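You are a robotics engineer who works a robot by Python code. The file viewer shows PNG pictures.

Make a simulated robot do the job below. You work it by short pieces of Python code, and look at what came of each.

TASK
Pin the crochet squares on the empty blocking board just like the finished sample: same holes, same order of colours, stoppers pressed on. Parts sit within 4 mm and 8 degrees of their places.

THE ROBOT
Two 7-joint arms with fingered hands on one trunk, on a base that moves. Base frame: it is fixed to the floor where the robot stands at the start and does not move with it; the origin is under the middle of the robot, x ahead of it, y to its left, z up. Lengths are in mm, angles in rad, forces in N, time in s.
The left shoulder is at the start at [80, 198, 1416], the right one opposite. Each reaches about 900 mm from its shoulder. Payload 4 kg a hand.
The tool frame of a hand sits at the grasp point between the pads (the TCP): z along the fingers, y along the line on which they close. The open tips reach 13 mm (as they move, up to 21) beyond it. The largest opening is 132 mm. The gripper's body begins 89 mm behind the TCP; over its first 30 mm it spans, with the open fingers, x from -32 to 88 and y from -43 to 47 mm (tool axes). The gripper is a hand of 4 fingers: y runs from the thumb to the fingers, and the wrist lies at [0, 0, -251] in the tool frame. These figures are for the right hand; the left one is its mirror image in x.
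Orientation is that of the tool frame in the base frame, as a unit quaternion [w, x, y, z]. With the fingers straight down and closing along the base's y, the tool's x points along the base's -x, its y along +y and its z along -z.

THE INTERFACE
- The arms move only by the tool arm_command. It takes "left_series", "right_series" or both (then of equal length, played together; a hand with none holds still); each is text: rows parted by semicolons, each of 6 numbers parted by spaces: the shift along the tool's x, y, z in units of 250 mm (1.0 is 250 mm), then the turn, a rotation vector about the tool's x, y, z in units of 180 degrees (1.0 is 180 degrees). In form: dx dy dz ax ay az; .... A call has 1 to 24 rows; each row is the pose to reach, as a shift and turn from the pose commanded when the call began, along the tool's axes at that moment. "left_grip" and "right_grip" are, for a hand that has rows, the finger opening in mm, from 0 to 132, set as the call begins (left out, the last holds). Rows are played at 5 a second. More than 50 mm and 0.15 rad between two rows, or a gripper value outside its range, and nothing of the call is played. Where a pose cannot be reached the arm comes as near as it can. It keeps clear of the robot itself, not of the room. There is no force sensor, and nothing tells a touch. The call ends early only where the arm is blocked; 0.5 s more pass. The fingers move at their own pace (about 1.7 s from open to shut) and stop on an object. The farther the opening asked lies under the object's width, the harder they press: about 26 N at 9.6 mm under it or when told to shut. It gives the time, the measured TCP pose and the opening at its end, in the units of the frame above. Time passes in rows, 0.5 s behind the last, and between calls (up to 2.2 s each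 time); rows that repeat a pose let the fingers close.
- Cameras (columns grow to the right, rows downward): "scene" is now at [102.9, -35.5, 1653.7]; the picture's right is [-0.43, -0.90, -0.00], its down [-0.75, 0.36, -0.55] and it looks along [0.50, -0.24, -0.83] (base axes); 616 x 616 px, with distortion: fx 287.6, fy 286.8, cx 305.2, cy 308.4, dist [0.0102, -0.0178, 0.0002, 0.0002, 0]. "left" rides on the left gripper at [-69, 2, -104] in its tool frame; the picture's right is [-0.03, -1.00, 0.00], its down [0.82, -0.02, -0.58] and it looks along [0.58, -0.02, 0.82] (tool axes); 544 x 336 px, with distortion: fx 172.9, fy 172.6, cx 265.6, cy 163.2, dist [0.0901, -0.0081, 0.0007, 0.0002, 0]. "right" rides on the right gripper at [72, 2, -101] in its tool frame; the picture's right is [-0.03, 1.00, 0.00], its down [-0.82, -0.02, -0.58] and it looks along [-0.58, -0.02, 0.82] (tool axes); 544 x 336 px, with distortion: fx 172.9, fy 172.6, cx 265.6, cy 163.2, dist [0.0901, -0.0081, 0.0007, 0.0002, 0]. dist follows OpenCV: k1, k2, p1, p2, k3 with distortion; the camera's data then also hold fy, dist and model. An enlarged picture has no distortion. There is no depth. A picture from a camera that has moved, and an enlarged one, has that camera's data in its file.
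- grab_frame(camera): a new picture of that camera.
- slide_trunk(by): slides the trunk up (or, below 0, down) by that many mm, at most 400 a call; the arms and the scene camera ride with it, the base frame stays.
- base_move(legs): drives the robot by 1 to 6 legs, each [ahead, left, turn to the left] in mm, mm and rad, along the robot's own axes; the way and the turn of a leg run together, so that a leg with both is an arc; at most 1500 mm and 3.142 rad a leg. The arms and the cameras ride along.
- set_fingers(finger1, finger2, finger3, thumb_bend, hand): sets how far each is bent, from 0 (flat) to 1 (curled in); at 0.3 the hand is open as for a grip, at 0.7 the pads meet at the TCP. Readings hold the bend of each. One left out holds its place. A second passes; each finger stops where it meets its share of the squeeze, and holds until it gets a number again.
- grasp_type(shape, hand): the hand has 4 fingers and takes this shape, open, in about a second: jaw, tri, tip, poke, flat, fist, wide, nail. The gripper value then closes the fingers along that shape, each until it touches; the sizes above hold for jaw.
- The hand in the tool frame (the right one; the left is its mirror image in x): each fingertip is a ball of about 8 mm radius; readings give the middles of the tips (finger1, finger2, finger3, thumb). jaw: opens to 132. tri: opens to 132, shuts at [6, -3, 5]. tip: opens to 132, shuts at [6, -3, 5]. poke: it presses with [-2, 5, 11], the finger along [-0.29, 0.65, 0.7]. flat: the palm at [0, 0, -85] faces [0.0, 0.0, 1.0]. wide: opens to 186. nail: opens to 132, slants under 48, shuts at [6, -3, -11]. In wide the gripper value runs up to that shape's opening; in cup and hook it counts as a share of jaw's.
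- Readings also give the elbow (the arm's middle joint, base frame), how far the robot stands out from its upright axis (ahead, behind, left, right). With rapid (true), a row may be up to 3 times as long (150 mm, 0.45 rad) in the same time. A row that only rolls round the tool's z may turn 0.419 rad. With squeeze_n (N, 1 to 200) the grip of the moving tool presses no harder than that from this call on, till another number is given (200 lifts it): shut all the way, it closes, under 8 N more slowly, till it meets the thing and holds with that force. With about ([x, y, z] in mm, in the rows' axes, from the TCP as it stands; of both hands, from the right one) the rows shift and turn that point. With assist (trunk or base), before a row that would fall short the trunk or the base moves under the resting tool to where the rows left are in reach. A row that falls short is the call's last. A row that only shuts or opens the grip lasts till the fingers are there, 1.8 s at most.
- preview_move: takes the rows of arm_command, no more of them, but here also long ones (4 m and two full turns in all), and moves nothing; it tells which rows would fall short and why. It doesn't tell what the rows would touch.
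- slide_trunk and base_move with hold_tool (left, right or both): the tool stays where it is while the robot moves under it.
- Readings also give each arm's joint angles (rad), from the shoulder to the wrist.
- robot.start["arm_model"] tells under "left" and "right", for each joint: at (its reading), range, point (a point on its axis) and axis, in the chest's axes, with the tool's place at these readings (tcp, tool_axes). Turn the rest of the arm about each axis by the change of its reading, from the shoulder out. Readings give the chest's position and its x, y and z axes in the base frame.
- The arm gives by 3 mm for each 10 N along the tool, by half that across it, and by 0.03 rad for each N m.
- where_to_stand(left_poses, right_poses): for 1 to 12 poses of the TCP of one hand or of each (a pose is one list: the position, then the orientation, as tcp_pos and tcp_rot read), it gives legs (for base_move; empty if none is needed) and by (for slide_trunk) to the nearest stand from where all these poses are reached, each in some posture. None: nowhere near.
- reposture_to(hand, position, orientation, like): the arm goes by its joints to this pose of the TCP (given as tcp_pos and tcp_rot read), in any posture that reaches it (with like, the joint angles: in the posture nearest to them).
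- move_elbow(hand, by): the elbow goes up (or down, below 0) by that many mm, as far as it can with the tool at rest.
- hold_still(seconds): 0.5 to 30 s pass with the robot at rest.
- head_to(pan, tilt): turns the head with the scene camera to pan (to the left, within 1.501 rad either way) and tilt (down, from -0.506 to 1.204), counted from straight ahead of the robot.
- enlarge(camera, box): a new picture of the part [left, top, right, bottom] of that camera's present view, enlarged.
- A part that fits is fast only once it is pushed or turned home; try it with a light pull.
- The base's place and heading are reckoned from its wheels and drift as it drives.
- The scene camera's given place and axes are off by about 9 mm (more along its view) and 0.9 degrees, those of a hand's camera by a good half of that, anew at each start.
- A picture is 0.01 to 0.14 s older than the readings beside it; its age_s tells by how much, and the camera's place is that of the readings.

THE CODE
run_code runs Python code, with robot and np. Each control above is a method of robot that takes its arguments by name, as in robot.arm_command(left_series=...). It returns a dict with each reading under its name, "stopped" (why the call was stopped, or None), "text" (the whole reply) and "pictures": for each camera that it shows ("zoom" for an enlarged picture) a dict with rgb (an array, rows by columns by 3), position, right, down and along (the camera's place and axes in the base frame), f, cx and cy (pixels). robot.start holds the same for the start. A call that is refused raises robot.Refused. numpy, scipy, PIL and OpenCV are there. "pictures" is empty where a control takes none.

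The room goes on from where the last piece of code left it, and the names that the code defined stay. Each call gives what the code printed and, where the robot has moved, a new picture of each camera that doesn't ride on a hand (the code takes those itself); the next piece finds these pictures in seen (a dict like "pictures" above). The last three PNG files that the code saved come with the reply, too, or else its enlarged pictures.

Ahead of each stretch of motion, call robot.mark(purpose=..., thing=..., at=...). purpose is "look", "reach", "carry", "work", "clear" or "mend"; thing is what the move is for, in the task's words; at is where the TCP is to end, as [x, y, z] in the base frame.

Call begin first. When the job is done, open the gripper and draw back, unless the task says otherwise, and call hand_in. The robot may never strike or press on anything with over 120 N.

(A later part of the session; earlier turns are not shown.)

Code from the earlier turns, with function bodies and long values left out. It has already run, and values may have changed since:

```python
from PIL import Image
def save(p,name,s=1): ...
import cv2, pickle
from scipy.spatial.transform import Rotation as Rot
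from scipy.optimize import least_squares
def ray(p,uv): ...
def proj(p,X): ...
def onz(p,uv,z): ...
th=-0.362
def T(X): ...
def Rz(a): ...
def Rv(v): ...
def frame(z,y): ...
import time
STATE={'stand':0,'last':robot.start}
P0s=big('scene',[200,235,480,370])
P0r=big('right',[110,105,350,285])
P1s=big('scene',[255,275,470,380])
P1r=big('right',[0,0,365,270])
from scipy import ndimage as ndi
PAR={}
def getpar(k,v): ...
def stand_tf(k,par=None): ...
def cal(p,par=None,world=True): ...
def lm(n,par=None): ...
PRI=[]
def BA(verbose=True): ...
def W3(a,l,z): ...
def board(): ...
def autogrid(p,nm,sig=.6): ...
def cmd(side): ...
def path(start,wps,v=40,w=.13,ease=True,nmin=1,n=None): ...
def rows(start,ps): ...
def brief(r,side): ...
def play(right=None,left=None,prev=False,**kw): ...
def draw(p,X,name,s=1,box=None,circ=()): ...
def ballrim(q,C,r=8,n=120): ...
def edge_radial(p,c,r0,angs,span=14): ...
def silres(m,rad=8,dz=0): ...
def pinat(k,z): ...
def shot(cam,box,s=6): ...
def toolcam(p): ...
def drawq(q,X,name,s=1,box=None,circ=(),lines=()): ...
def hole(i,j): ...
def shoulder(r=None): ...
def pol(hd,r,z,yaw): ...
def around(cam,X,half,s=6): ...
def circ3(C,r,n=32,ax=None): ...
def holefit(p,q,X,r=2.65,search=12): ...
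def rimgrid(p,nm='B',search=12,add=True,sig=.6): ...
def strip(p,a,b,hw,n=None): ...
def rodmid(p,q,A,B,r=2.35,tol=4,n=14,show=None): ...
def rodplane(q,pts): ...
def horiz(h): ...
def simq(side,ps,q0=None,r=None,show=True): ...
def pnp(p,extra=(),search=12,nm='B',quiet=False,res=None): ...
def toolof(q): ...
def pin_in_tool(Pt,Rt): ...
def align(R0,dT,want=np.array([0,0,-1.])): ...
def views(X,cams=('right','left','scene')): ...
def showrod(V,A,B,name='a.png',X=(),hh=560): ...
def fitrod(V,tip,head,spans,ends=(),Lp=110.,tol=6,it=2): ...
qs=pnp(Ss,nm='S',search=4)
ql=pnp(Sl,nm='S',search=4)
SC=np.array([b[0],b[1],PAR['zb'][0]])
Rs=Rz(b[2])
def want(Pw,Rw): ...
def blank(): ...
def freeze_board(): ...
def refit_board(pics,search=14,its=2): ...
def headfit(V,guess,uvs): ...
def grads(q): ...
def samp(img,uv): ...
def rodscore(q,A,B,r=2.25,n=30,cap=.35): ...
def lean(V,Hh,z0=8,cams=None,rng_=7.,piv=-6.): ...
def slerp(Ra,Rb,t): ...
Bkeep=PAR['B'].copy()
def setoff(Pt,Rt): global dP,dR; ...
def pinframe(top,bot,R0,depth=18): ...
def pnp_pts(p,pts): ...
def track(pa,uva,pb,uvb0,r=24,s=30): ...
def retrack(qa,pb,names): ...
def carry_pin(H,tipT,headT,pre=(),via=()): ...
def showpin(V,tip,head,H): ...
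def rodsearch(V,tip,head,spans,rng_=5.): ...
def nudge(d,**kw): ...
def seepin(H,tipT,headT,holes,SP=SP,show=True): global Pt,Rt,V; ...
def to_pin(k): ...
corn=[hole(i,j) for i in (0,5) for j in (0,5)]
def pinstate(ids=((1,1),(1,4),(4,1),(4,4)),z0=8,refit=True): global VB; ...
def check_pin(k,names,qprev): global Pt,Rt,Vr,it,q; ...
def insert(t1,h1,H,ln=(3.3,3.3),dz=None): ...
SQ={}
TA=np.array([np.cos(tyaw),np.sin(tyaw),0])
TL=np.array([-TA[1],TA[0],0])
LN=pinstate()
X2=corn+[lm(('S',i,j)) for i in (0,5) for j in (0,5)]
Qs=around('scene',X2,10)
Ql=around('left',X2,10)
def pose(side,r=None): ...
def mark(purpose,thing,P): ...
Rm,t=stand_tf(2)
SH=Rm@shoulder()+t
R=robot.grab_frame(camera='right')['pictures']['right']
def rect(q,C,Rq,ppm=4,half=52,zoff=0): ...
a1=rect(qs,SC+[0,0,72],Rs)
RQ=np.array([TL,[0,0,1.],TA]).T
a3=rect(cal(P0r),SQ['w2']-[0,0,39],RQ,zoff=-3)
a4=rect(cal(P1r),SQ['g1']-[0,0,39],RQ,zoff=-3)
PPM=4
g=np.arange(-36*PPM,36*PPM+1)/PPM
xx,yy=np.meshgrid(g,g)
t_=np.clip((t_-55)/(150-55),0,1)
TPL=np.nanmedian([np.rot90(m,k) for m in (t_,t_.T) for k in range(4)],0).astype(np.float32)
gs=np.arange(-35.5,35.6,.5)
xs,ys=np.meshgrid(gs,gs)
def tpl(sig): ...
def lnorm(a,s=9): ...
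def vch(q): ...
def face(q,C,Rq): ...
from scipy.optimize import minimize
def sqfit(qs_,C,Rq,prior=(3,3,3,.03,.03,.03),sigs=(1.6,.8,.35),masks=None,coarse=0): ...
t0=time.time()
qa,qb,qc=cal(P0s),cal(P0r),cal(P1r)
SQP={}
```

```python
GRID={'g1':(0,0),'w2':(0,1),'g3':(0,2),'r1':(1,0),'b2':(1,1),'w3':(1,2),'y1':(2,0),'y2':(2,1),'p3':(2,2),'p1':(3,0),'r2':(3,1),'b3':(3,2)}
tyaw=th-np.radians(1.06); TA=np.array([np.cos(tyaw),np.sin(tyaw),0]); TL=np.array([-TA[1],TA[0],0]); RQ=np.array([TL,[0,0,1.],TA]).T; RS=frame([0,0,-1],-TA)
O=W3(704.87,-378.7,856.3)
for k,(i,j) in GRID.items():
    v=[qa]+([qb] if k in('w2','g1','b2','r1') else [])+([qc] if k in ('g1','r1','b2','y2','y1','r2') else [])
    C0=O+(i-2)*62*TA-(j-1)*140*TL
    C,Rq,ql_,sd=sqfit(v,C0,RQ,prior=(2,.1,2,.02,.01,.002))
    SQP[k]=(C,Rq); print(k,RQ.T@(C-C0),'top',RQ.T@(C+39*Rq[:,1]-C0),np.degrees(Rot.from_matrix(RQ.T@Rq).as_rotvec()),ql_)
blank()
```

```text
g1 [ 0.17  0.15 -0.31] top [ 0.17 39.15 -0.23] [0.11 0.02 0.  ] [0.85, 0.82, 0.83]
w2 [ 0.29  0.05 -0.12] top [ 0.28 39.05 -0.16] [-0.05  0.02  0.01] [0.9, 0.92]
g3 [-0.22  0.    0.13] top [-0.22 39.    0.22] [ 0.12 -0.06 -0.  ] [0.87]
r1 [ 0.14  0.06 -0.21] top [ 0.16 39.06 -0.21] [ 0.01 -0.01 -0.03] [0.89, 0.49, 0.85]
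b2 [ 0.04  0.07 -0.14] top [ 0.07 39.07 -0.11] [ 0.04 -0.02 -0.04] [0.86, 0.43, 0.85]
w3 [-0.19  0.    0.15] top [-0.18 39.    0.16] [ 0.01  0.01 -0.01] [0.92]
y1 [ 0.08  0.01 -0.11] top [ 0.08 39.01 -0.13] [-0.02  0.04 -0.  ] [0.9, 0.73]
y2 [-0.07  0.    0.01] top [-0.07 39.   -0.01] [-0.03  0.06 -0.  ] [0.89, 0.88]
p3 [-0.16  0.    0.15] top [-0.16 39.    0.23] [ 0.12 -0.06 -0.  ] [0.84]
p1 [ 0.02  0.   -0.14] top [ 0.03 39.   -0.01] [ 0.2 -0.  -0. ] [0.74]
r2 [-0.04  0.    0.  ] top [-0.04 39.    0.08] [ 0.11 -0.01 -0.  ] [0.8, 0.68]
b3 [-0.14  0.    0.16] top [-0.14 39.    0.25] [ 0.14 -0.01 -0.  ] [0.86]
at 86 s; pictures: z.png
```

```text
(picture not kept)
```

```python
from scipy.interpolate import PchipInterpolator
BC,BD,BL=board(); byaw=PAR['B'][2]
def Rp(pitch,yaw):
    """tool axes: pitch 0 is straight down, 90 level; camera to the right"""
    h=np.array([np.cos(yaw),np.sin(yaw),0]); p=np.radians(pitch); return frame(h*np.sin(p)+np.array([0,0,-1.])*np.cos(p),-h*np.cos(p)+np.array([0,0,-1.])*np.sin(p))
def smooth(keys,v=46,w=.14,a0=(.25,.6),a1=(.65,.35,.12),slow=None):
    Rm0=keys[len(keys)//2][1]; Pk=np.array([k[0] for k in keys]); rv=np.array([Rot.from_matrix(Rm0.T@k[1]).as_rotvec() for k in keys])
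    t=np.r_[0,np.cumsum([max(np.linalg.norm(b[0]-a[0])/v,np.linalg.norm(Rot.from_matrix(a[1].T@b[1]).as_rotvec())/w,.02) for a,b in zip(keys[:-1],keys[1:])])]
    f=PchipInterpolator(t,np.c_[Pk,rv]); tt=np.linspace(0,t[-1],400); Y=f(tt); Rr=Rot.from_rotvec(Y[:,3:])
    ds=np.maximum(np.linalg.norm(np.diff(Y[:,:3],axis=0),axis=1)/v,(Rr[:-1].inv()*Rr[1:]).magnitude()/w); cs=np.r_[0,np.cumsum(ds+1e-9)]
    n=max(0,int(np.ceil(cs[-1]-sum(a0)-sum(a1)))); sp=np.r_[a0,np.ones(n),a1]; ss=np.cumsum(sp)/sp.sum()*cs[-1]; Y=f(np.interp(ss,cs,tt))
    return [(y[:3],Rm0@Rv(y[3:])) for y in Y]
GZ=43.  # square's centre along the tool
def grip_pose(k): return (SQP[k][0]+[0,0,GZ],Rp(0,tyaw))
def from_wrist(hd,r,z,pitch,yaw):
    Rm=Rp(pitch,yaw); hd=np.radians(hd)+th; return (np.array([SH[0]+r*np.cos(hd),SH[1]+r*np.sin(hd),z])+251.3*Rm[:,2],Rm)
def wrist_pol(ps):
    W=ps[0]-251.3*ps[1][:,2]; d=W-SH; return np.degrees(np.arctan2(d[1],d[0])-th),np.hypot(d[0],d[1]),W[2]
def carry_keys(k,G,end):
    low=G[0]+92*G[1][:,2]; hd,r,z=wrist_pol(G); near=r<400; ph,da=(11,36) if near else (16,14)
    def at(dz,pitch,fa,fl=0): Rm=Rp(pitch,tyaw); return (low+[0,0,dz]+fa*TA+fl*TL-92*Rm[:,2],Rm)
    K=[G,at(26,0,0),at(72,ph*.45,da*.4),at(114,ph,da,8)]; h3,r3,z3=wrist_pol(K[-1])
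    if h3<-15: K.append(from_wrist((h3+8)/2,max(305,r3*.45+305*.55),1232,30,tyaw+.03))
    K+=[from_wrist(8,305,1188,44,tyaw+.1),from_wrist(38,305,1068,68,tyaw+.27),(end[0]+[0,0,16]-14*BL,slerp(Rp(68,tyaw+.27),end[1],.88)),end]
    return K
HAND=np.array([[x,y,z] for x in(-28,28) for y,z in((-22,12),(22,12),(-40,-14),(40,-14),(-52,-40),(52,-40),(-47,-90),(47,-90),(-47,-138),(47,-138))]+[[88,y,z] for y in(-24,24) for z in(-89,-122)]+[[-48,0,-90],[-48,0,-135]]+[[48*np.cos(a),48*np.sin(a),z] for a in np.arange(8)*np.pi/4 for z in(-230,-285)],float)
SQPTS=np.array([[x,0,GZ+z] for x in np.linspace(-49,49,5) for z in np.linspace(-49,49,5)],float)
def boxd(X,C,Rb,h): d=np.abs((X-C)@Rb)-h; return np.linalg.norm(np.maximum(d,0),axis=1)+np.minimum(d.max(1),0)
def clearance(ps,left,held=True):
    obs={k:(SQP[k][0],RQ,np.array([49,49,3.])) for k in left}; obs['sample']=(SC+[0,0,51],Rs,np.array([50,50,52.])); obs['pins']=(BC+[0,0,47],Rz(byaw),np.array([47,47,48.])); obs['table']=(W3(750,-150,700),Rz(th),np.array([320,570,103.]))
    out={}
    for (a,Ra),(b,Rb) in zip(ps[:-1],ps[1:]):
        for t in (.33,.67,1):
            P,Rm=a+(b-a)*t,slerp(Ra,Rb,t); X=(np.r_[HAND,SQPTS] if held else HAND)@Rm.T+P
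            for n,o in obs.items():
                if n=='table' and held: out[n]=min(out.get(n,999),boxd(X[:len(HAND)],*o).min())
                else: out[n]=min(out.get(n,999),boxd(X,*o).min())
    return {n:round(d) for n,d in out.items() if d<25}
ORDER=['b2','y1','r1','g1','w2','r2','p1','y2','g3','w3','p3','b3']
END=(BC+[3.6,4.1,95+3+9]-GZ*BD,Rp(90,byaw))
def simw(ps,q0=None):
    Rm,t=stand_tf(STATE['stand']); return simq('right',[(Rm.T@(P-t),Rm.T@R_) for P,R_ in ps],q0,show=False)
for i,k in enumerate(ORDER):
    G=grip_pose(k); ps=smooth(carry_keys(k,G,END)); Q=simw([G]+ps,[1,0,1,1,2.2,2.4,-1.4]); ok=[q for q in Q if q is not None]; Q=np.array(ok)
    print(k,len(ps),len(ps)+1-len(ok),'min',Q.min(0),'max',Q.max(0),'step %.2f'%np.abs(np.diff(Q,axis=0)).max(),clearance([G]+ps,ORDER[i+1:]))
blank()
```

```text
b2 22 0 min [-0.49 -0.56  0.05  1.08  1.14  0.73 -1.63] max [ 1.33 -0.02  1.32  1.71  2.64  2.51  1.65] step 0.32 {'y1': 23, 'w2': 22, 'y2': 22, 'sample': 21, 'pins': -10}
y1 18 0 min [-0.49 -0.5   0.    1.14  1.14  0.74 -1.26] max [0.86 0.   1.17 1.84 2.62 2.56 1.65] step 0.33 {'r1': 22, 'p1': 22, 'sample': 15, 'pins': -10}
r1 19 0 min [-0.49 -0.58 -0.05  1.35  1.15  0.74 -1.38] max [0.88 0.03 1.27 1.87 2.61 2.67 1.64] step 0.32 {'g1': 22, 'sample': 14, 'pins': -10}
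g1 20 0 min [-0.49 -0.86 -0.05  1.42  1.15  0.74 -1.43] max [0.95 0.03 1.32 1.86 2.61 2.64 1.64] step 0.32 {'sample': 17, 'pins': -10}
w2 22 0 min [-0.49 -0.6   0.05  1.21  1.14  0.74 -1.78] max [ 1.35 -0.02  1.37  1.77  2.62  2.62  1.65] step 0.32 {'y2': 23, 'sample': 21, 'pins': -10}
r2 21 0 min [-0.49 -0.46  0.05  0.76  1.14  0.74 -1.35] max [1.14 0.26 1.12 1.75 2.62 2.34 1.65] step 0.32 {'y2': 22, 'sample': 24, 'pins': -10}
p1 18 0 min [-0.49 -0.37  0.    0.96  1.14  0.74 -1.16] max [0.82 0.04 1.12 1.85 2.61 2.46 1.65] step 0.32 {'sample': 16, 'pins': -10}
y2 21 0 min [-0.49 -0.45  0.05  0.95  1.14  0.74 -1.52] max [ 1.22 -0.    1.17  1.75  2.62  2.47  1.65] step 0.32 {'sample': 24, 'pins': -10}
g3 25 0 min [-0.49 -0.35 -0.05  0.87  1.15  0.74 -1.99] max [1.7  0.03 1.22 1.85 2.66 2.54 1.64] step 0.33 {'w3': 22, 'sample': 24, 'pins': -10}
w3 25 0 min [-0.49 -0.41  0.    0.73  1.14  0.74 -1.79] max [1.57 0.18 1.17 1.78 2.67 2.41 1.65] step 0.32 {'p3': 22, 'sample': 24, 'pins': -10}
p3 24 0 min [-0.49 -0.47  0.05  0.64  1.14  0.74 -1.64] max [1.46 0.42 1.01 1.73 2.68 2.32 1.65] step 0.32 {'b3': 22, 'sample': 25, 'pins': -10}
b3 24 0 min [-0.49 -0.39  0.    0.52  1.14  0.74 -1.51] max [1.37 0.76 0.81 1.82 2.63 2.24 1.65] step 0.32 {'sample': 24, 'pins': -10}
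at 86 s; pictures: z.png
```

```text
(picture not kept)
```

```python
def carry_keys(k,G,end):
    low=G[0]+92*G[1][:,2]; hd,r,z=wrist_pol(G); near=r<400; ph,da=(12,36) if near else (17,14)
    def at(dz,pitch,fa,fl=0): Rm=Rp(pitch,tyaw); return (low+[0,0,dz]+fa*TA+fl*TL-92*Rm[:,2],Rm)
    K=[G,at(27,0,0),at(74,ph*.45,da*.4),at(120,ph,da,8)]; h3,r3,z3=wrist_pol(K[-1])
    if h3<-15: K.append(from_wrist((h3+8)/2,max(305,r3*.45+305*.55),1240,31,tyaw+.03))
    K+=[from_wrist(8,305,1196,45,tyaw+.1),from_wrist(38,305,1074,68,tyaw+.27),(end[0]+[0,0,26]-16*BL-6*BD,slerp(Rp(68,tyaw+.27),end[1],.85)),end]
    return K
def fingerpts(op):
    h=8+op/2; pts=[]
    for x in (18,-18):
        for s in (1,-1):
            for t in np.linspace(0,1,4): pts+= [[x,s*(h+13*t),5-17*t],[x,s*(h+13+(28-h*.7-13)*t+7*t),-12-26*t]]
    return np.array(pts,float)
def pinclear(ps,op=6):
    F=fingerpts(op); best=99
    for (a,Ra),(b,Rb) in zip(ps[:-1],ps[1:]):
        for t in (.25,.5,.75,1):
            X=F@slerp(Ra,Rb,t).T+a+(b-a)*t
            for k in LN:
                d=X-(hole(*k)+np.r_[LN[k],95]); best=min(best,(np.hypot(np.hypot(d[:,0],d[:,1]),np.maximum(d[:,2],0))).min()-2.25-10)
    return round(best,1)
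for i,k in enumerate(ORDER[:4]):
    G=grip_pose(k); ps=smooth(carry_keys(k,G,END),v=49,w=.148); print(k,len(ps),clearance([G]+ps,ORDER[i+1:]),pinclear(ps))
def reach_ok(ps):
    _=robot.preview_move(right_series=rows(cmd('right'),ps)); ok='every row is in reach' in _['text']
    if not ok: print(_['text'][:400])
    return ok
k='b2'; G=grip_pose(k); P,Rm=cmd('right')
ps=smooth([(P,Rm),((P+G[0])/2*[1,1,0]+[0,0,972]-10*TL,slerp(Rm,G[1],.6)),(G[0]+[0,0,42]+10*TL,G[1]),(G[0]+[0,0,18],G[1]),G])
print(len(ps),clearance([(P,Rm)]+ps,[x for x in ORDER if x!=k],held=False))
def look_square(k):
    Vr=shot('right',[215,20,320,190],3); q=cal(Vr); C=SQP[k][0]; Pt,Rt=toolof(q)
    drawq(q,[C+[0,0,49]+s*TL+t*TA for s in(-49,-18,18,49) for t in(-3,3)],'a.png',1); print('square in tool',Rt.T@(C-Pt))
if reach_ok(ps):
    mark('reach','blue square',G[0]); r=play(ps,right_grip=22,squeeze_n=16); look_square(k)
```

```text
b2 21 {'w2': 22, 'y2': 23, 'pins': -10} 6.6
y1 18 {'r1': 22, 'p1': 22, 'pins': -10} 6.6
r1 18 {'g1': 22, 'pins': -10} 6.6
g1 19 {'pins': -10} 6.6
11 {'w2': 21, 'y2': 21}
right t=88.7 tcp [ 468.79 -582.34  897.2 ] grip 21.5 q [ 1.21 -0.27  1.05  1.07  2.28  2.34 -1.48] | off cmd [ 1.4  -1.68 -2.17] mm [7.21 0.05 0.51] mrad
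square in tool [-1.86  1.38 41.22]
at 89 s; pictures: scene, a.png
```

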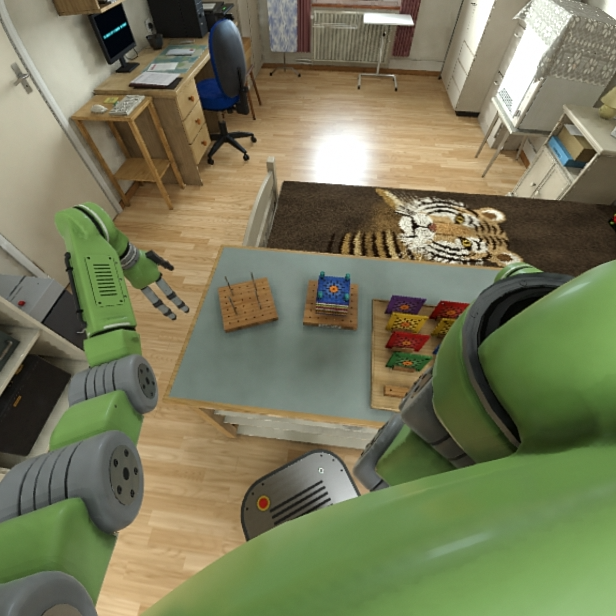

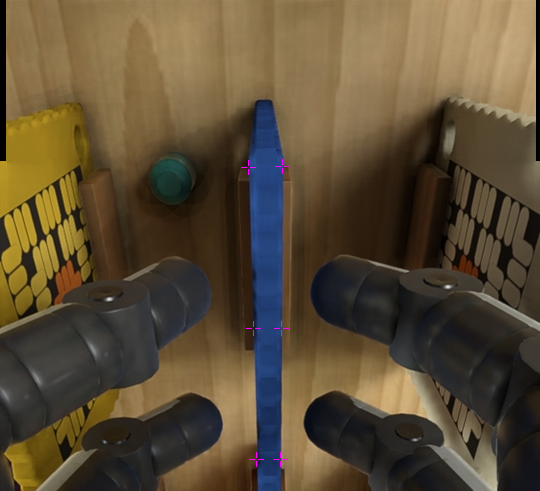

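```python
Vr=shot('right',[215,20,320,190],3); ST={'st1':lm('st1'),'st2':lm('st2'),'st3':onz(cal(Vr),(171.5,184),823.6)}; print(T(ST['st3']))
r=play([cmd('right')],right_grip=0); print(r['right_fingertips'])
END=(BC+[3.6,4.1,95+3+15]-GZ*BD,Rp(90,byaw)); ps=smooth(carry_keys(k,cmd('right'),END),v=49,w=.148); ps.append(ps[-1])
if reach_ok(ps):
    mark('carry','blue square',END[0]); r=play(ps); print(r['right_fingertips'])
    X=corn+[hole(i,j)+[0,0,125] for i in (0,5) for j in (0,5)]
    V=views(X); save(V['scene'],'a.png');save(V['left'],'b.png');save(V['right'],'c.png',.6)
```

```text
[ 672.45 -407.8   823.6 ]
right t=90.0 tcp [ 468.89 -582.24  897.1 ] grip 0.1 q [ 1.21 -0.27  1.05  1.07  2.28  2.34 -1.48] | off cmd [ 1.5  -1.58 -2.27] mm [7.21 0.05 0.51] mrad
[[17.8, 8.0, 5.2], [-17.8, 7.9, 6.1], [-18.4, -9.7, 5.0], [18.5, -7.7, 4.6]]
right t=95.4 tcp [753.39 -17.39 937.7 ] grip 0.8 q [-0.49 -0.01  0.02  1.4   1.16  0.78  1.63] | off cmd [0.55 0.69 1.74] mm [0.94 3.02 4.95] mrad
[[17.8, 8.0, 5.2], [-17.0, 7.9, 4.9], [-18.4, -8.0, 4.9], [18.0, -7.7, 5.3]]
right 4 holes, shift [  9.76 -14.41] radius 2.68
  pnp [-1.4   2.08  0.6  -0.45 -0.11  2.52] rms 0.14
left 33 holes, shift [-1.82 -2.08] radius 2.64
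  pnp [ 0.35  0.29 -0.31 -1.28  0.83 -0.19] rms 0.14
scene 14 holes, shift [ 2.16 -1.22] radius 2.61
  pnp [-0.05  0.33 -0.32 -0.36 -1.09  0.01] rms 0.08
at 95 s; pictures: scene, a.png, b.png, c.png
```

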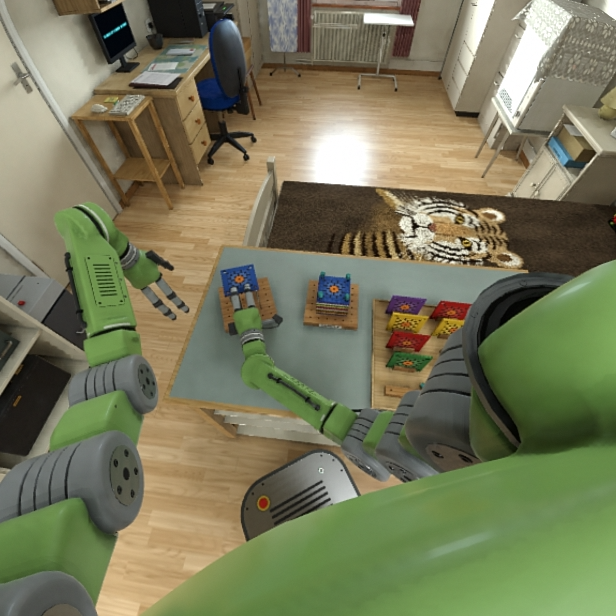

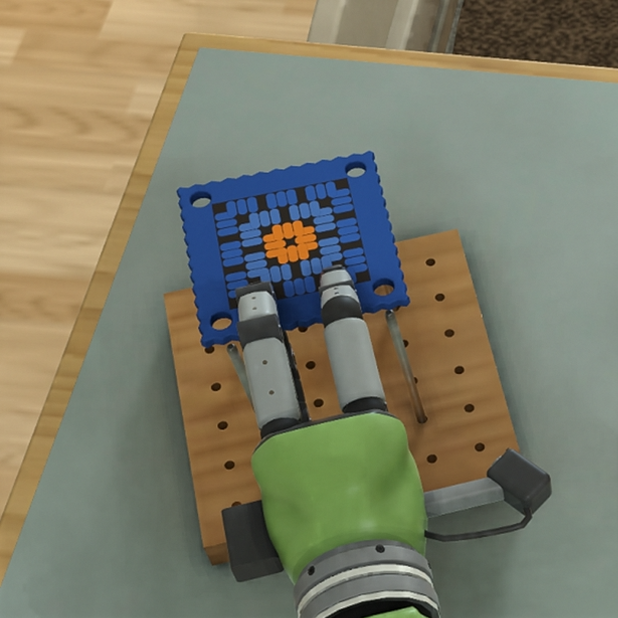

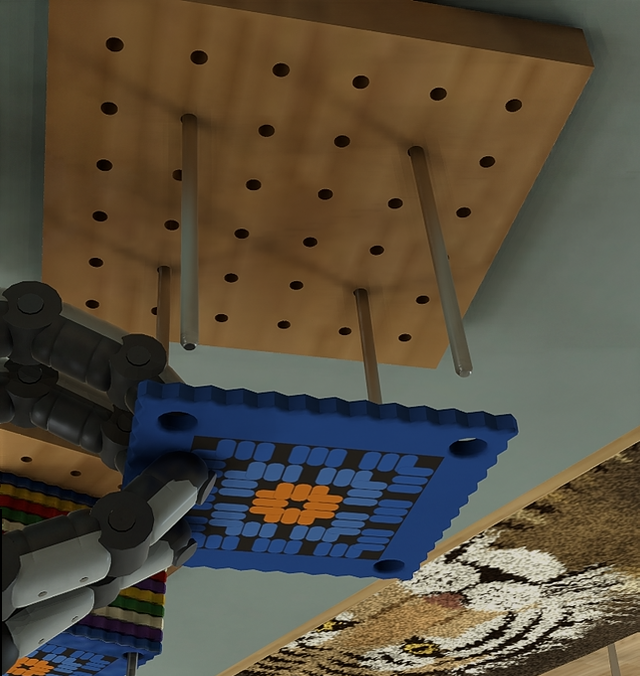

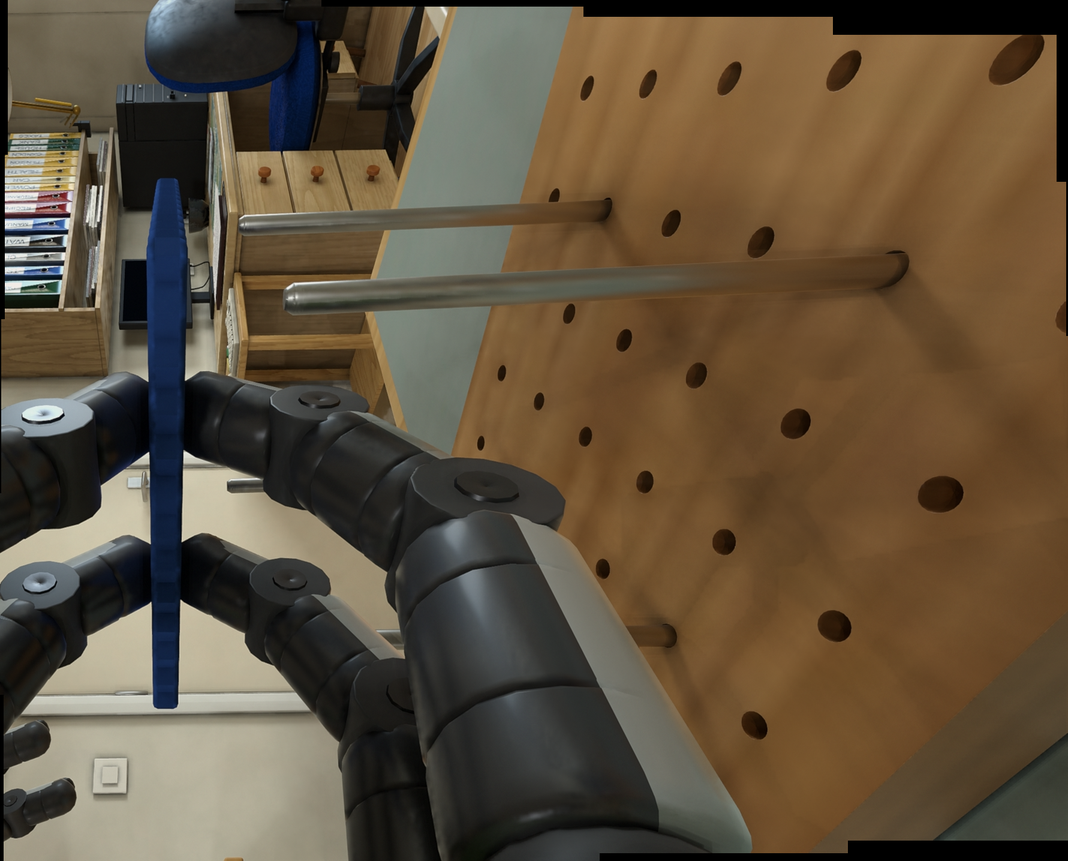

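```python
KS=[(1,1),(1,4),(4,1),(4,4)]; SG={(1,1):(-1,-1),(1,4):(-1,1),(4,1):(1,-1),(4,4):(1,1)}
MTS=np.array([[0,0,1.],[-1,0,0],[0,-1,0]]).T   # square's axes (ahead, left, up) in the tool frame
def heads(): return {k:hole(*k)+np.r_[LN[k],95] for k in KS}
def sqholes(C,Rq): return {k:C+Rq@[39*SG[k][0],39*SG[k][1],-3] for k in KS}
def report(C,Rq):
    h=heads(); s=sqholes(C,Rq); print('  hole-pin',{k:np.round(Rz(-byaw)@(s[k]-h[k]),1).tolist() for k in KS})
def see_square(inhand=None,show=True,dz=0):
    global V,C_,Rq_,INH
    P,Rm=pose('right'); X=corn+[hole(i,j)+[0,0,max(P[2]-BC[2],95)+5] for i in (0,5) for j in (0,5)]
    V=views(X,('left','scene')); c,m=inhand or (np.array([-1.5,0,41.5]),MTS)
    C_,Rq_,ql_,sd=sqfit([V['left'],V['scene']],P+Rm@c,Rm@m,prior=(4,4,2,.03,.03,.03),coarse=4.5)
    C_=C_-[0,0,.15]; Pc,Rc=cmd('right'); INH=(Rc.T@(C_-Pc),Rc.T@Rq_)
    print('square',Rz(-byaw)@(C_-BC),'tilt deg',np.degrees(Rot.from_matrix(Rz(-byaw)@Rq_).as_rotvec()),ql_,'in cmd tool',INH[0]); report(C_,Rq_)
    if show: overlay(C_,Rq_)
def overlay(C,Rq,name='a.png',s=.8):
    ims=[]
    for c in ('scene','left'):
        q=V[c]; uv=proj(q,np.array([C+Rq@[a,b,0] for a in(-58,58) for b in(-58,58)]+list(heads().values()))); lo=uv.min(0)-12; hi=uv.max(0)+12
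        ims.append(drawq(q,list(heads().values()),None,420/(hi[0]-lo[0]),box=(*lo,*hi),circ=[circ3(x+Rq[:,2]*6,4.5,24,Rq[:,2]) for x in sqholes(C,Rq).values()]))
    out=Image.new('RGB',(sum(i.width for i in ims),max(i.height for i in ims))); out.paste(ims[0],(0,0)); out.paste(ims[1],(ims[0].width,0)); out.save(name)
print({k:lean(V,hole(*k)) for k in KS})
see_square()
```

```text
{(1, 1): (array([2.75, 3.7 ]), array([0.44, 0.36, 0.59])), (1, 4): (array([4.05, 4.25]), array([0.14, 0.57, 0.43])), (4, 1): (array([3.5, 3.2]), array([0.64, 0.51, 0.14])), (4, 4): (array([3.85, 4.6 ]), array([0.23, 0.64, 0.33]))}
left 33 holes, shift [-1.82 -2.09] radius 2.64
  pnp [ 0.32  0.31 -0.32 -1.22  0.9  -0.11] rms 0.13
scene 13 holes, shift [ 2.21 -1.1 ] radius 2.58
  pnp [-0.19  0.2  -0.   -0.37 -1.04 -0.29] rms 0.08
square [  2.01   3.36 114.86] tilt deg [ 1.15  0.3  -0.35] [0.87, 0.9] in cmd tool [ 0.59 -1.86 41.24]
  hole-pin {(1, 1): [-1.5, -0.5, 16.3], (1, 4): [-2.0, -0.4, 17.8], (4, 1): [-1.6, -0.1, 15.9], (4, 4): [-1.8, -1.2, 17.4]}
at 95 s; pictures: a.png
```

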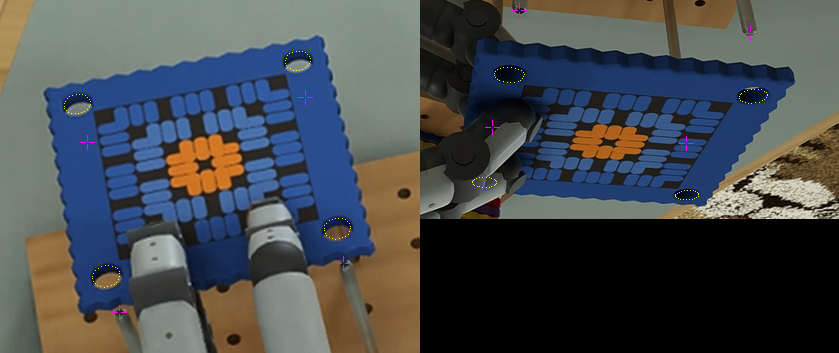

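```python
def sq_to(C,Rq): Rc=Rq@INH[1].T; return (C-Rc@INH[0],Rc)
def bestfit():
    h=np.array([heads()[k][:2] for k in KS]); Y=np.array([SG[k] for k in KS])*39.
    f=lambda b:np.linalg.norm(Y@Rz(b[2]/55+byaw)[:2,:2].T+b[:2]-h,axis=1)
    s=minimize(lambda b:(f(b)**8).sum()**.125,np.r_[h.mean(0),0],method='Nelder-Mead',options=dict(xatol=.01,fatol=.001,initial_simplex=np.r_[h.mean(0),0]+np.r_[np.zeros((1,3)),np.eye(3)]))
    return s.x[:2],s.x[2]/55+byaw,f(s.x).max()
c2,yw,mx=bestfit(); print(c2-BC[:2],np.degrees(yw-byaw),mx)
tg=sq_to(np.r_[C_[:2]+(c2-C_[:2])*.85,BC[2]+95+3+3],Rz(yw))
r=play(path(cmd('right'),[tg],v=6,w=.02)); P,Rm=pose('right'); see_square((Rm.T@(tg[0]+tg[1]@INH[0]-P),Rm.T@tg[1]@INH[1]))
```

```text
[3.57 4.22] -0.4110962185955078 0.5451490975051281
right t=96.5 tcp [757.39 -19.39 923.5 ] grip 0.8 q [-0.49  0.04 -0.01  1.33  1.07  0.81  1.7 ] | off cmd [ 3.1  -1.98  1.62] mm [ 1.07 -3.48 -1.97] mrad
left 32 holes, shift [-1.74 -2.13] radius 2.64
  pnp [ 0.29  0.39 -0.31 -1.05  0.89 -0.12] rms 0.14
scene 14 holes, shift [ 2.   -1.12] radius 2.60
  pnp [-0.04  0.3  -0.42 -0.31 -0.99 -0.13] rms 0.10
square [  4.2    2.53 100.63] tilt deg [-0.06 -0.31 -0.84] [0.88, 0.91] in cmd tool [ 2.01 -1.46 41.96]
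  hole-pin {(1, 1): [0.4, -1.0, 2.5], (1, 4): [0.5, -0.9, 2.4], (4, 1): [0.3, -1.3, 2.9], (4, 4): [0.8, -2.4, 2.8]}
at 97 s; pictures: scene, a.png
```

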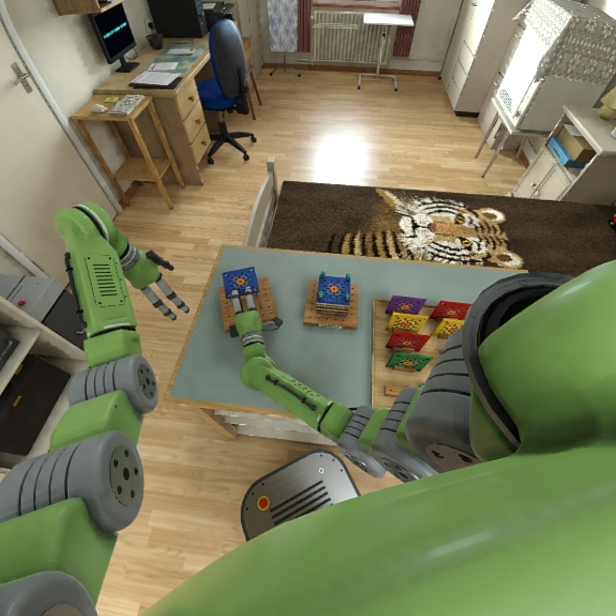

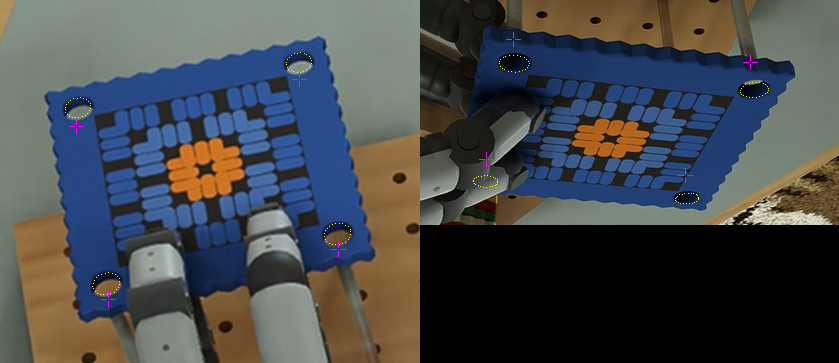

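```python
tg=sq_to(np.r_[C_[:2]+(c2-C_[:2])*.8,BC[2]+99.5],Rz(yw)); Pc,Rc=tg
mark('work','blue square',Pc-[0,0,13])
r=play([tg,(Pc-[0,0,4],Rc),(Pc-[0,0,9],Rc),(Pc-[0,0,13],Rc)])
def again(**kw): P,Rm=pose('right'); Pc,Rc=cmd('right'); see_square((Rm.T@(Pc+Rc@INH[0]-P),Rm.T@Rc@INH[1]),**kw)
again(); save(V['left'],'b.png')
```

```text
right t=97.6 tcp [755.49 -17.59 907.9 ] grip 0.8 q [-0.49  0.05 -0.03  1.29  1.03  0.82  1.75] | off cmd [ 1.63 -1.08 -0.08] mm [ 1.09 -1.78 -0.6 ] mrad
left 26 holes, shift [-1.6  -2.06] radius 2.66
  pnp [ 0.24  0.44 -0.39 -0.86  0.87  0.16] rms 0.09
scene 15 holes, shift [ 1.95 -1.24] radius 2.58
  pnp [-0.04  0.45 -0.48 -0.26 -0.96  0.12] rms 0.17
square [ 1.82  4.45 86.52] tilt deg [ 0.04  0.23 -0.37] [0.89, 0.91] in cmd tool [ 1.31 -1.49 39.96]
  hole-pin {(1, 1): [-1.7, 0.6, -11.4], (1, 4): [-2.2, 0.7, -11.3], (4, 1): [-1.8, 0.9, -11.7], (4, 4): [-2.0, -0.1, -11.6]}
at 98 s; pictures: scene, a.png, b.png
```

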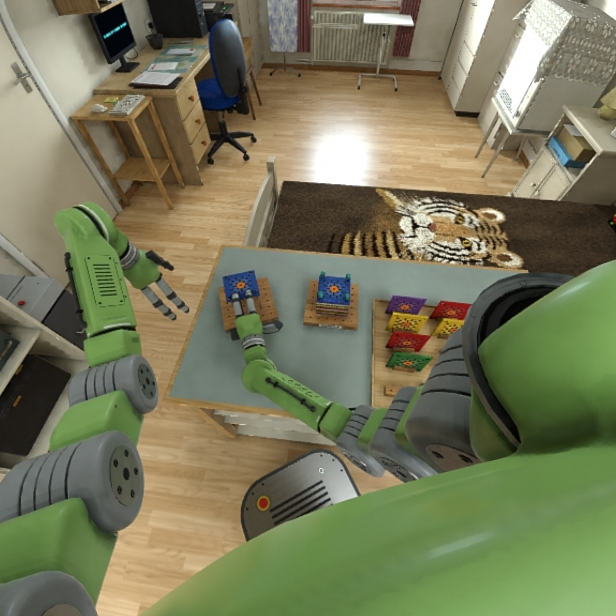

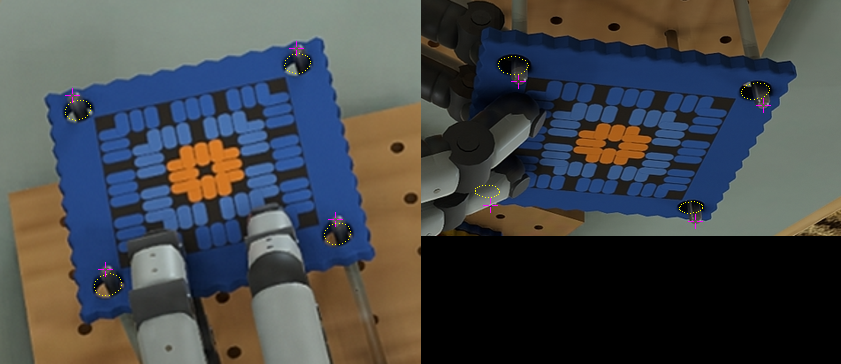

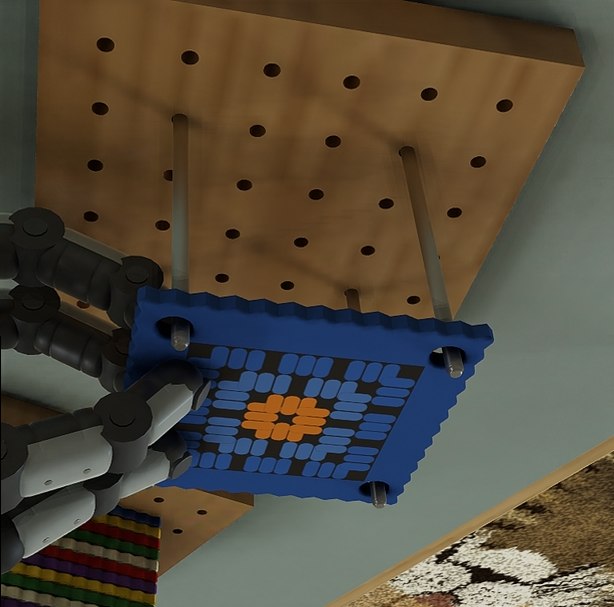

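```python
P,Rm=pose('right'); Pt=C_-Rm@[0,0,41.3]
def onplane(q,uv,X0,nrm): d=ray(q,uv); return q['position']+d*((X0-q['position'])@nrm)/(d@nrm)
for uv in [(36,228),(36,208),(141,273),(141,256),(123,416)]: print(Rm.T@(onplane(V['left'],uv,Pt+Rm@[-27.5,0,0],Rm[:,0])-Pt))
W=Pt-251.3*Rm[:,2]; print(W,T(W)); a=around('scene',[W],30); drawq(cal(a),[W],'a.png',.8,circ=[ballrim(cal(a),W,48)])
```

```text
[-27.5   38.05 -38.94]
[-27.5   46.26 -40.06]
[-27.5   24.95  -6.8 ]
[-27.5   31.65  -7.29]
[-27.5  -25.35  -7.86]
[501.57 -29.85 909.02] [479.63 149.72 909.02]
at 98 s; pictures: a.png
```

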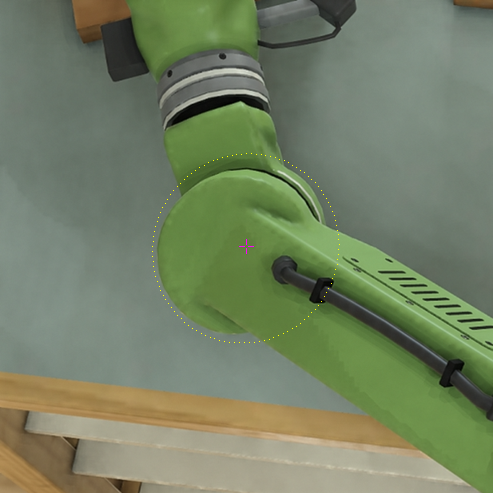

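```python
def sqpose(a,l,h,pitch=0,roll=0,yaw=0): return (BC+a*BD+l*BL+[0,0,h],Rz(byaw+yaw)@Rv([0,np.radians(pitch),0])@Rv([np.radians(roll),0,0]))
INH=(np.array([1.3,-1.5,41.]),INH[1])
ps=[sq_to(*sqpose(*x)) for x in [(-1,2.6,85),(-4,.6,83),(-5.6,-.6,80,1),(-5,-.3,70,4),(-3.8,0,57,8),(-3,0,45,11),(-2.6,0,39,12)]]
mark('work','blue square',ps[-1][0])
if reach_ok(ps): r=play(ps); again()
def pins_now(z0,cams=('left','scene')):
    o={k:lean(V,hole(*k),z0=z0,cams=cams) for k in KS}; print('  lean',{k:(np.round((Rz(-byaw)[:2,:2]@v[0]),1).tolist(),np.round(v[1],2).tolist()) for k,v in o.items()}); return {k:v[0] for k,v in o.items()}
LN=pins_now(55); save(V['left'],'b.png')
```

```text
right t=99.5 tcp [749.69 -22.09 870.5 ] grip 0.8 q [-0.47 -0.    0.03  1.32  1.42  0.72  1.48] | off cmd [ 0.54 -0.64  1.65] mm [ 5.64 -3.66 -0.32] mrad
left 17 holes, shift [-1.87 -2.13] radius 2.67
  pnp [ 0.37  0.35 -0.31 -1.13  0.74  0.05] rms 0.09
scene 17 holes, shift [ 2.03 -1.2 ] radius 2.60
  pnp [-0.2  -0.06 -0.19 -0.63 -0.88 -0.59] rms 0.21
square [-3.26  0.03 40.38] tilt deg [0.26 9.96 0.07] [0.88, 0.85] in cmd tool [ 1.28 -2.72 40.07]
  hole-pin {(1, 1): [-6.4, -4.1, -51.0], (1, 4): [-7.5, -4.1, -50.7], (4, 1): [-7.7, -3.2, -64.5], (4, 4): [-8.4, -4.2, -64.1]}
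  lean {(1, 1): ([-3.9, 3.0], [0.7, 0.73]), (1, 4): ([-4.1, 3.6], [0.8, 0.74]), (4, 1): ([-4.8, 2.7], [0.8, 0.81]), (4, 4): ([-4.9, 2.7], [0.7, 0.81])}
at 99 s; pictures: scene, a.png, b.png
```

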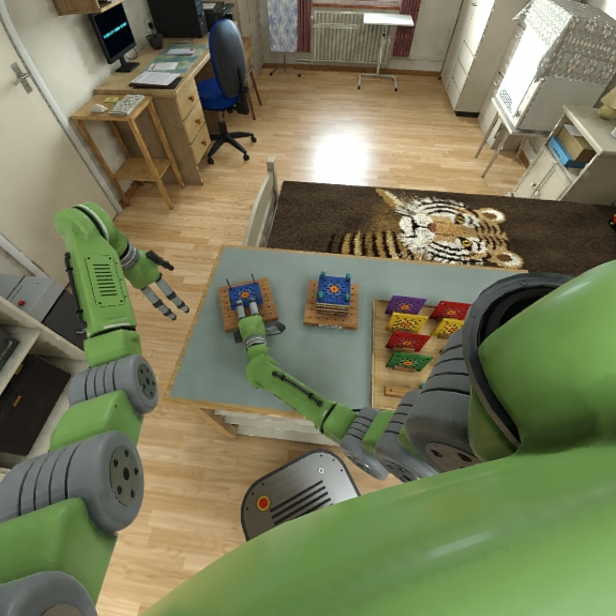

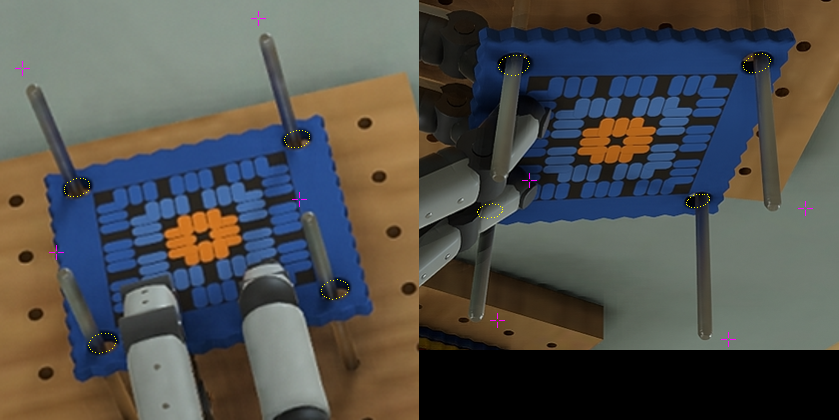

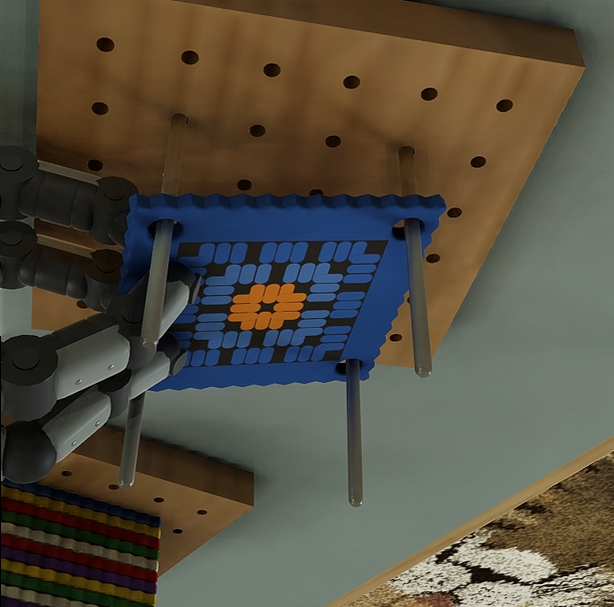

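```python
def release(op=10):
    P,Rm=cmd('right'); ps=[(P-Rm[:,2]*d+[0,0,z],Rm) for d,z in ((1,0),(9,0),(22,2),(34,8))]
    mark('clear','square',ps[-1][0]); return play(ps,right_grip=op)
def see_stack(n,show=True):
    global V,LN,TOP
    X=corn+[hole(i,j)+[0,0,105] for i in (1,4) for j in (1,4)]
    Ps={c:around(c,X,10) for c in ('left','scene')}; V={c:pnp(p,search=6) for c,p in Ps.items()}
    C,Rq,ql_,sd=sqfit([V['left'],V['scene']],BC+[0,0,6.08*n-3]-1.5*BD,Rz(byaw),prior=(4,4,3,.04,.04,.04),coarse=4.5); TOP=(C,Rq)
    print('top square',Rz(-byaw)@(C-BC),'expected h %.1f'%(6.08*n-3),'tilt',np.degrees(Rot.from_matrix(Rz(-byaw)@Rq).as_rotvec()),ql_)
    LN=pins_now(6.1*n+4); print('  best fit of the heads',bestfit()[2])
    if show:
        ims=[]
        for c in ('scene','left'):
            q=V[c]; uv=proj(q,np.array([BC+Rz(byaw)@[a,b,z] for a in(-58,58) for b in(-58,58) for z in (0,6*n)]+list(heads().values()))); lo=uv.min(0)-12; hi=uv.max(0)+12
            ims.append(drawq(q,list(heads().values()),None,400/(hi[1]-lo[1]),box=(*lo,*hi)))
        out=Image.new('RGB',(sum(i.width for i in ims),max(i.height for i in ims))); out.paste(ims[0],(0,0)); out.paste(ims[1],(ims[0].width,0)); out.save('a.png')
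r=release(); see_stack(1)
```

```text
right t=100.7 tcp [716.59 -26.09 884.2 ] grip 10.1 q [-0.53 -0.12  0.08  1.45  1.49  0.79  1.36] | off cmd [ 0.67 -2.8   0.41] mm [ 5.53  0.32 -0.36] mrad
left 4 holes, shift [-7.63 -3.07] radius 2.59
  pnp [ 1.45  0.53 -0.25 -1.76  3.96  1.18] rms 0.08
scene 17 holes, shift [3.2  3.15] radius 2.61
  pnp [-0.65 -0.58  0.82  1.02 -1.3   0.98] rms 0.13
top square [-2.74  0.53  3.32] expected h 3.1 tilt [ 0.12 -0.11  0.14] [0.98, 0.73]
  lean {(1, 1): ([-3.0, 3.2], [0.58, 0.74]), (1, 4): ([-3.0, 3.5], [0.68, 0.76]), (4, 1): ([-5.1, 2.2], [0.77, 0.78]), (4, 4): ([-5.3, 2.1], [0.66, 0.78])}
  best fit of the heads 1.4203981862554198
at 101 s; pictures: scene, a.png
```

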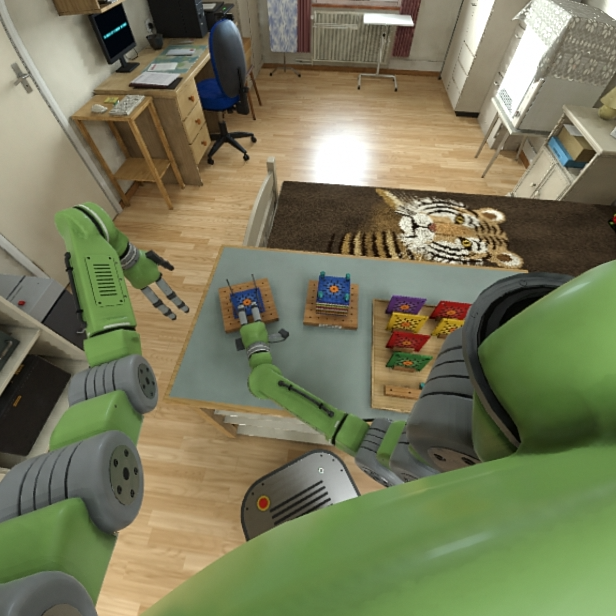

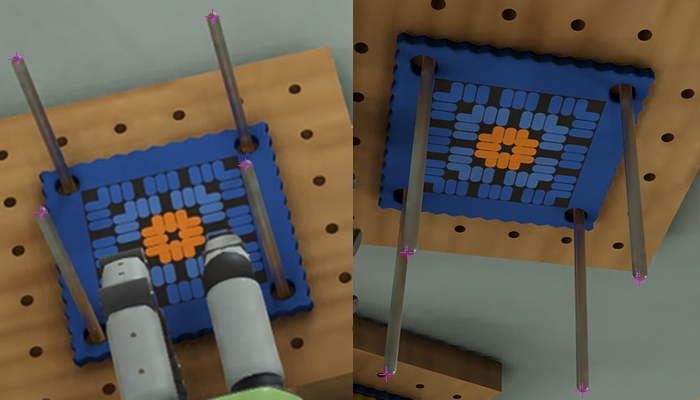

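```python
def update_board():
    global BC,BD,BL,byaw,corn,V
    Xs=[lm(('S',i,j)) for i in (0,5) for j in (0,5)]; ob=[]
    for c in ('scene','left'):
        p=around(c,corn+Xs,9); q=pnp(p,nm='S',search=9,quiet=True)
        for i in range(6):
            for j in range(6):
                if 0<i<5 and 0<j<5: continue
                b=holefit(p,q,hole(i,j),search=13)
                if b is not None: ob.append((onz(q,b[0],PAR['zb'][0])[:2],(np.array([i,j])-2.5)*PAR['pitch'][0]))
    X=np.array([o[0] for o in ob]);Y=np.array([o[1] for o in ob])
    s=least_squares(lambda b:(Y@Rz(b[2])[:2,:2].T+b[:2]-X).ravel(),PAR['B'],loss='cauchy',f_scale=.5)
    print('board',s.x*[1,1,57.3],'moved',(s.x-PAR['B'])*[1,1,57.3],len(ob),'holes, median %.2f'%np.median(np.abs(s.fun))); PAR['B']=s.x.copy()
    BC,BD,BL=board(); byaw=PAR['B'][2]; corn=[hole(i,j) for i in (0,5) for j in (0,5)]
def fetch_keys(k,G):
    P,Rm=cmd('right'); hd,r,z=wrist_pol(G)
    K=[(P,Rm),from_wrist(46,290,1035,62,tyaw+.27),from_wrist(12,300,1168,36,tyaw+.1)]
    pre=(G[0]+[0,0,50]+22*TL,Rp(6,tyaw))
    if hd<-22: h3,r3,z3=wrist_pol(pre); K.append(from_wrist((h3+12)/2,max(305,r3*.5+305*.5),1212,18,tyaw+.03))
    return K+[pre,(G[0]+[0,0,20],G[1]),G]
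NAME={'b':'blue','y':'yellow','r':'red','g':'green','w':'white','p':'purple'}
def fetch(n,depth=8.5,run=True):
    global k,GZ
    k=ORDER[n-1]; GZ=54-depth; G=grip_pose(k); G=(G[0]+[-.6,1,1.5],G[1])
    ps=smooth(fetch_keys(k,G),v=49,w=.148); full=[cmd('right')]+ps
    cl=clearance(full,ORDER[n:],held=False); pc=pinclear(full,20); print(k,len(ps),'rows; clearance',cl,'pins',pc)
    if not run or pc<4 or min([v for kk,v in cl.items() if kk!='pins']+[99])<10 or not reach_ok(ps): return False
    mark('reach',NAME[k[0]]+' square',G[0]); play(ps,right_grip=20,squeeze_n=16); look_square(k); return True
if fetch(2):
    Image.open('a.png').save('b.png'); update_board(); see_stack(1)
```

```text
y1 15 rows; clearance {'r1': 22, 'p1': 23, 'sample': -8, 'pins': 1} pins 3.2
at 101 s; pictures: none, as the robot has not moved
```

```python
def fetch_keys(k,G):
    P,Rm=cmd('right'); hd,r,z=wrist_pol(G)
    K=[(P,Rm),(P+[0,0,max(935-P[2],22)]-14*BD-14*BL,Rp(68,byaw-.05)),from_wrist(41,290,1100,56,tyaw+.24),from_wrist(12,298,1188,34,tyaw+.1)]
    pre=(G[0]+[0,0,52]+20*TL,Rp(6,tyaw))
    if hd<-22: h3,r3,z3=wrist_pol(pre); K.append(from_wrist((h3+12)/2,max(305,r3*.5+305*.5),1215,18,tyaw+.03))
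    return K+[pre,(G[0]+[0,0,20],G[1]),G]
if fetch(2):
    Image.open('a.png').save('b.png'); update_board(); see_stack(1)
```

```text
y1 16 rows; clearance {'r1': 22, 'p1': 23, 'sample': 14, 'pins': 14} pins 19.8
right t=105.0 tcp [ 577.21 -472.76  902.3 ] grip 19.9 q [ 0.82 -0.24  0.94  1.2   2.21  2.44 -1.16] | off cmd [ 0.82 -0.08 -1.01] mm [ 2.24 -3.31  3.29] mrad
square in tool [ 0.24 -1.21 47.14]
scene 16 holes, shift [ 2.31 -0.99] radius 2.60
left 13 holes, shift [0.68 0.46] radius 2.50
board [789.39 -20.67   2.44] moved [-2.81 -0.29  0.04] 38 holes, median 0.09
left 18 holes, shift [0.39 0.21] radius 2.66
  pnp [-0.36 -0.45  0.08 -1.09  0.41  2.25] rms 0.06
scene 19 holes, shift [ 2.4  -0.55] radius 2.61
  pnp [-0.34  0.    0.3  -0.38 -1.05  0.3 ] rms 0.11
top square [-2.4   0.44  3.17] expected h 3.1 tilt [0.09 0.04 0.01] [0.98, 1.0]
  lean {(1, 1): ([-1.8, 3.1], [0.59, 0.74]), (1, 4): ([-2.0, 3.8], [0.71, 0.72]), (4, 1): ([-4.6, 2.2], [0.78, 0.78]), (4, 4): ([-4.5, 2.2], [0.68, 0.79])}
  best fit of the heads 1.5396719709891153
at 105 s; pictures: scene, b.png, a.png
```

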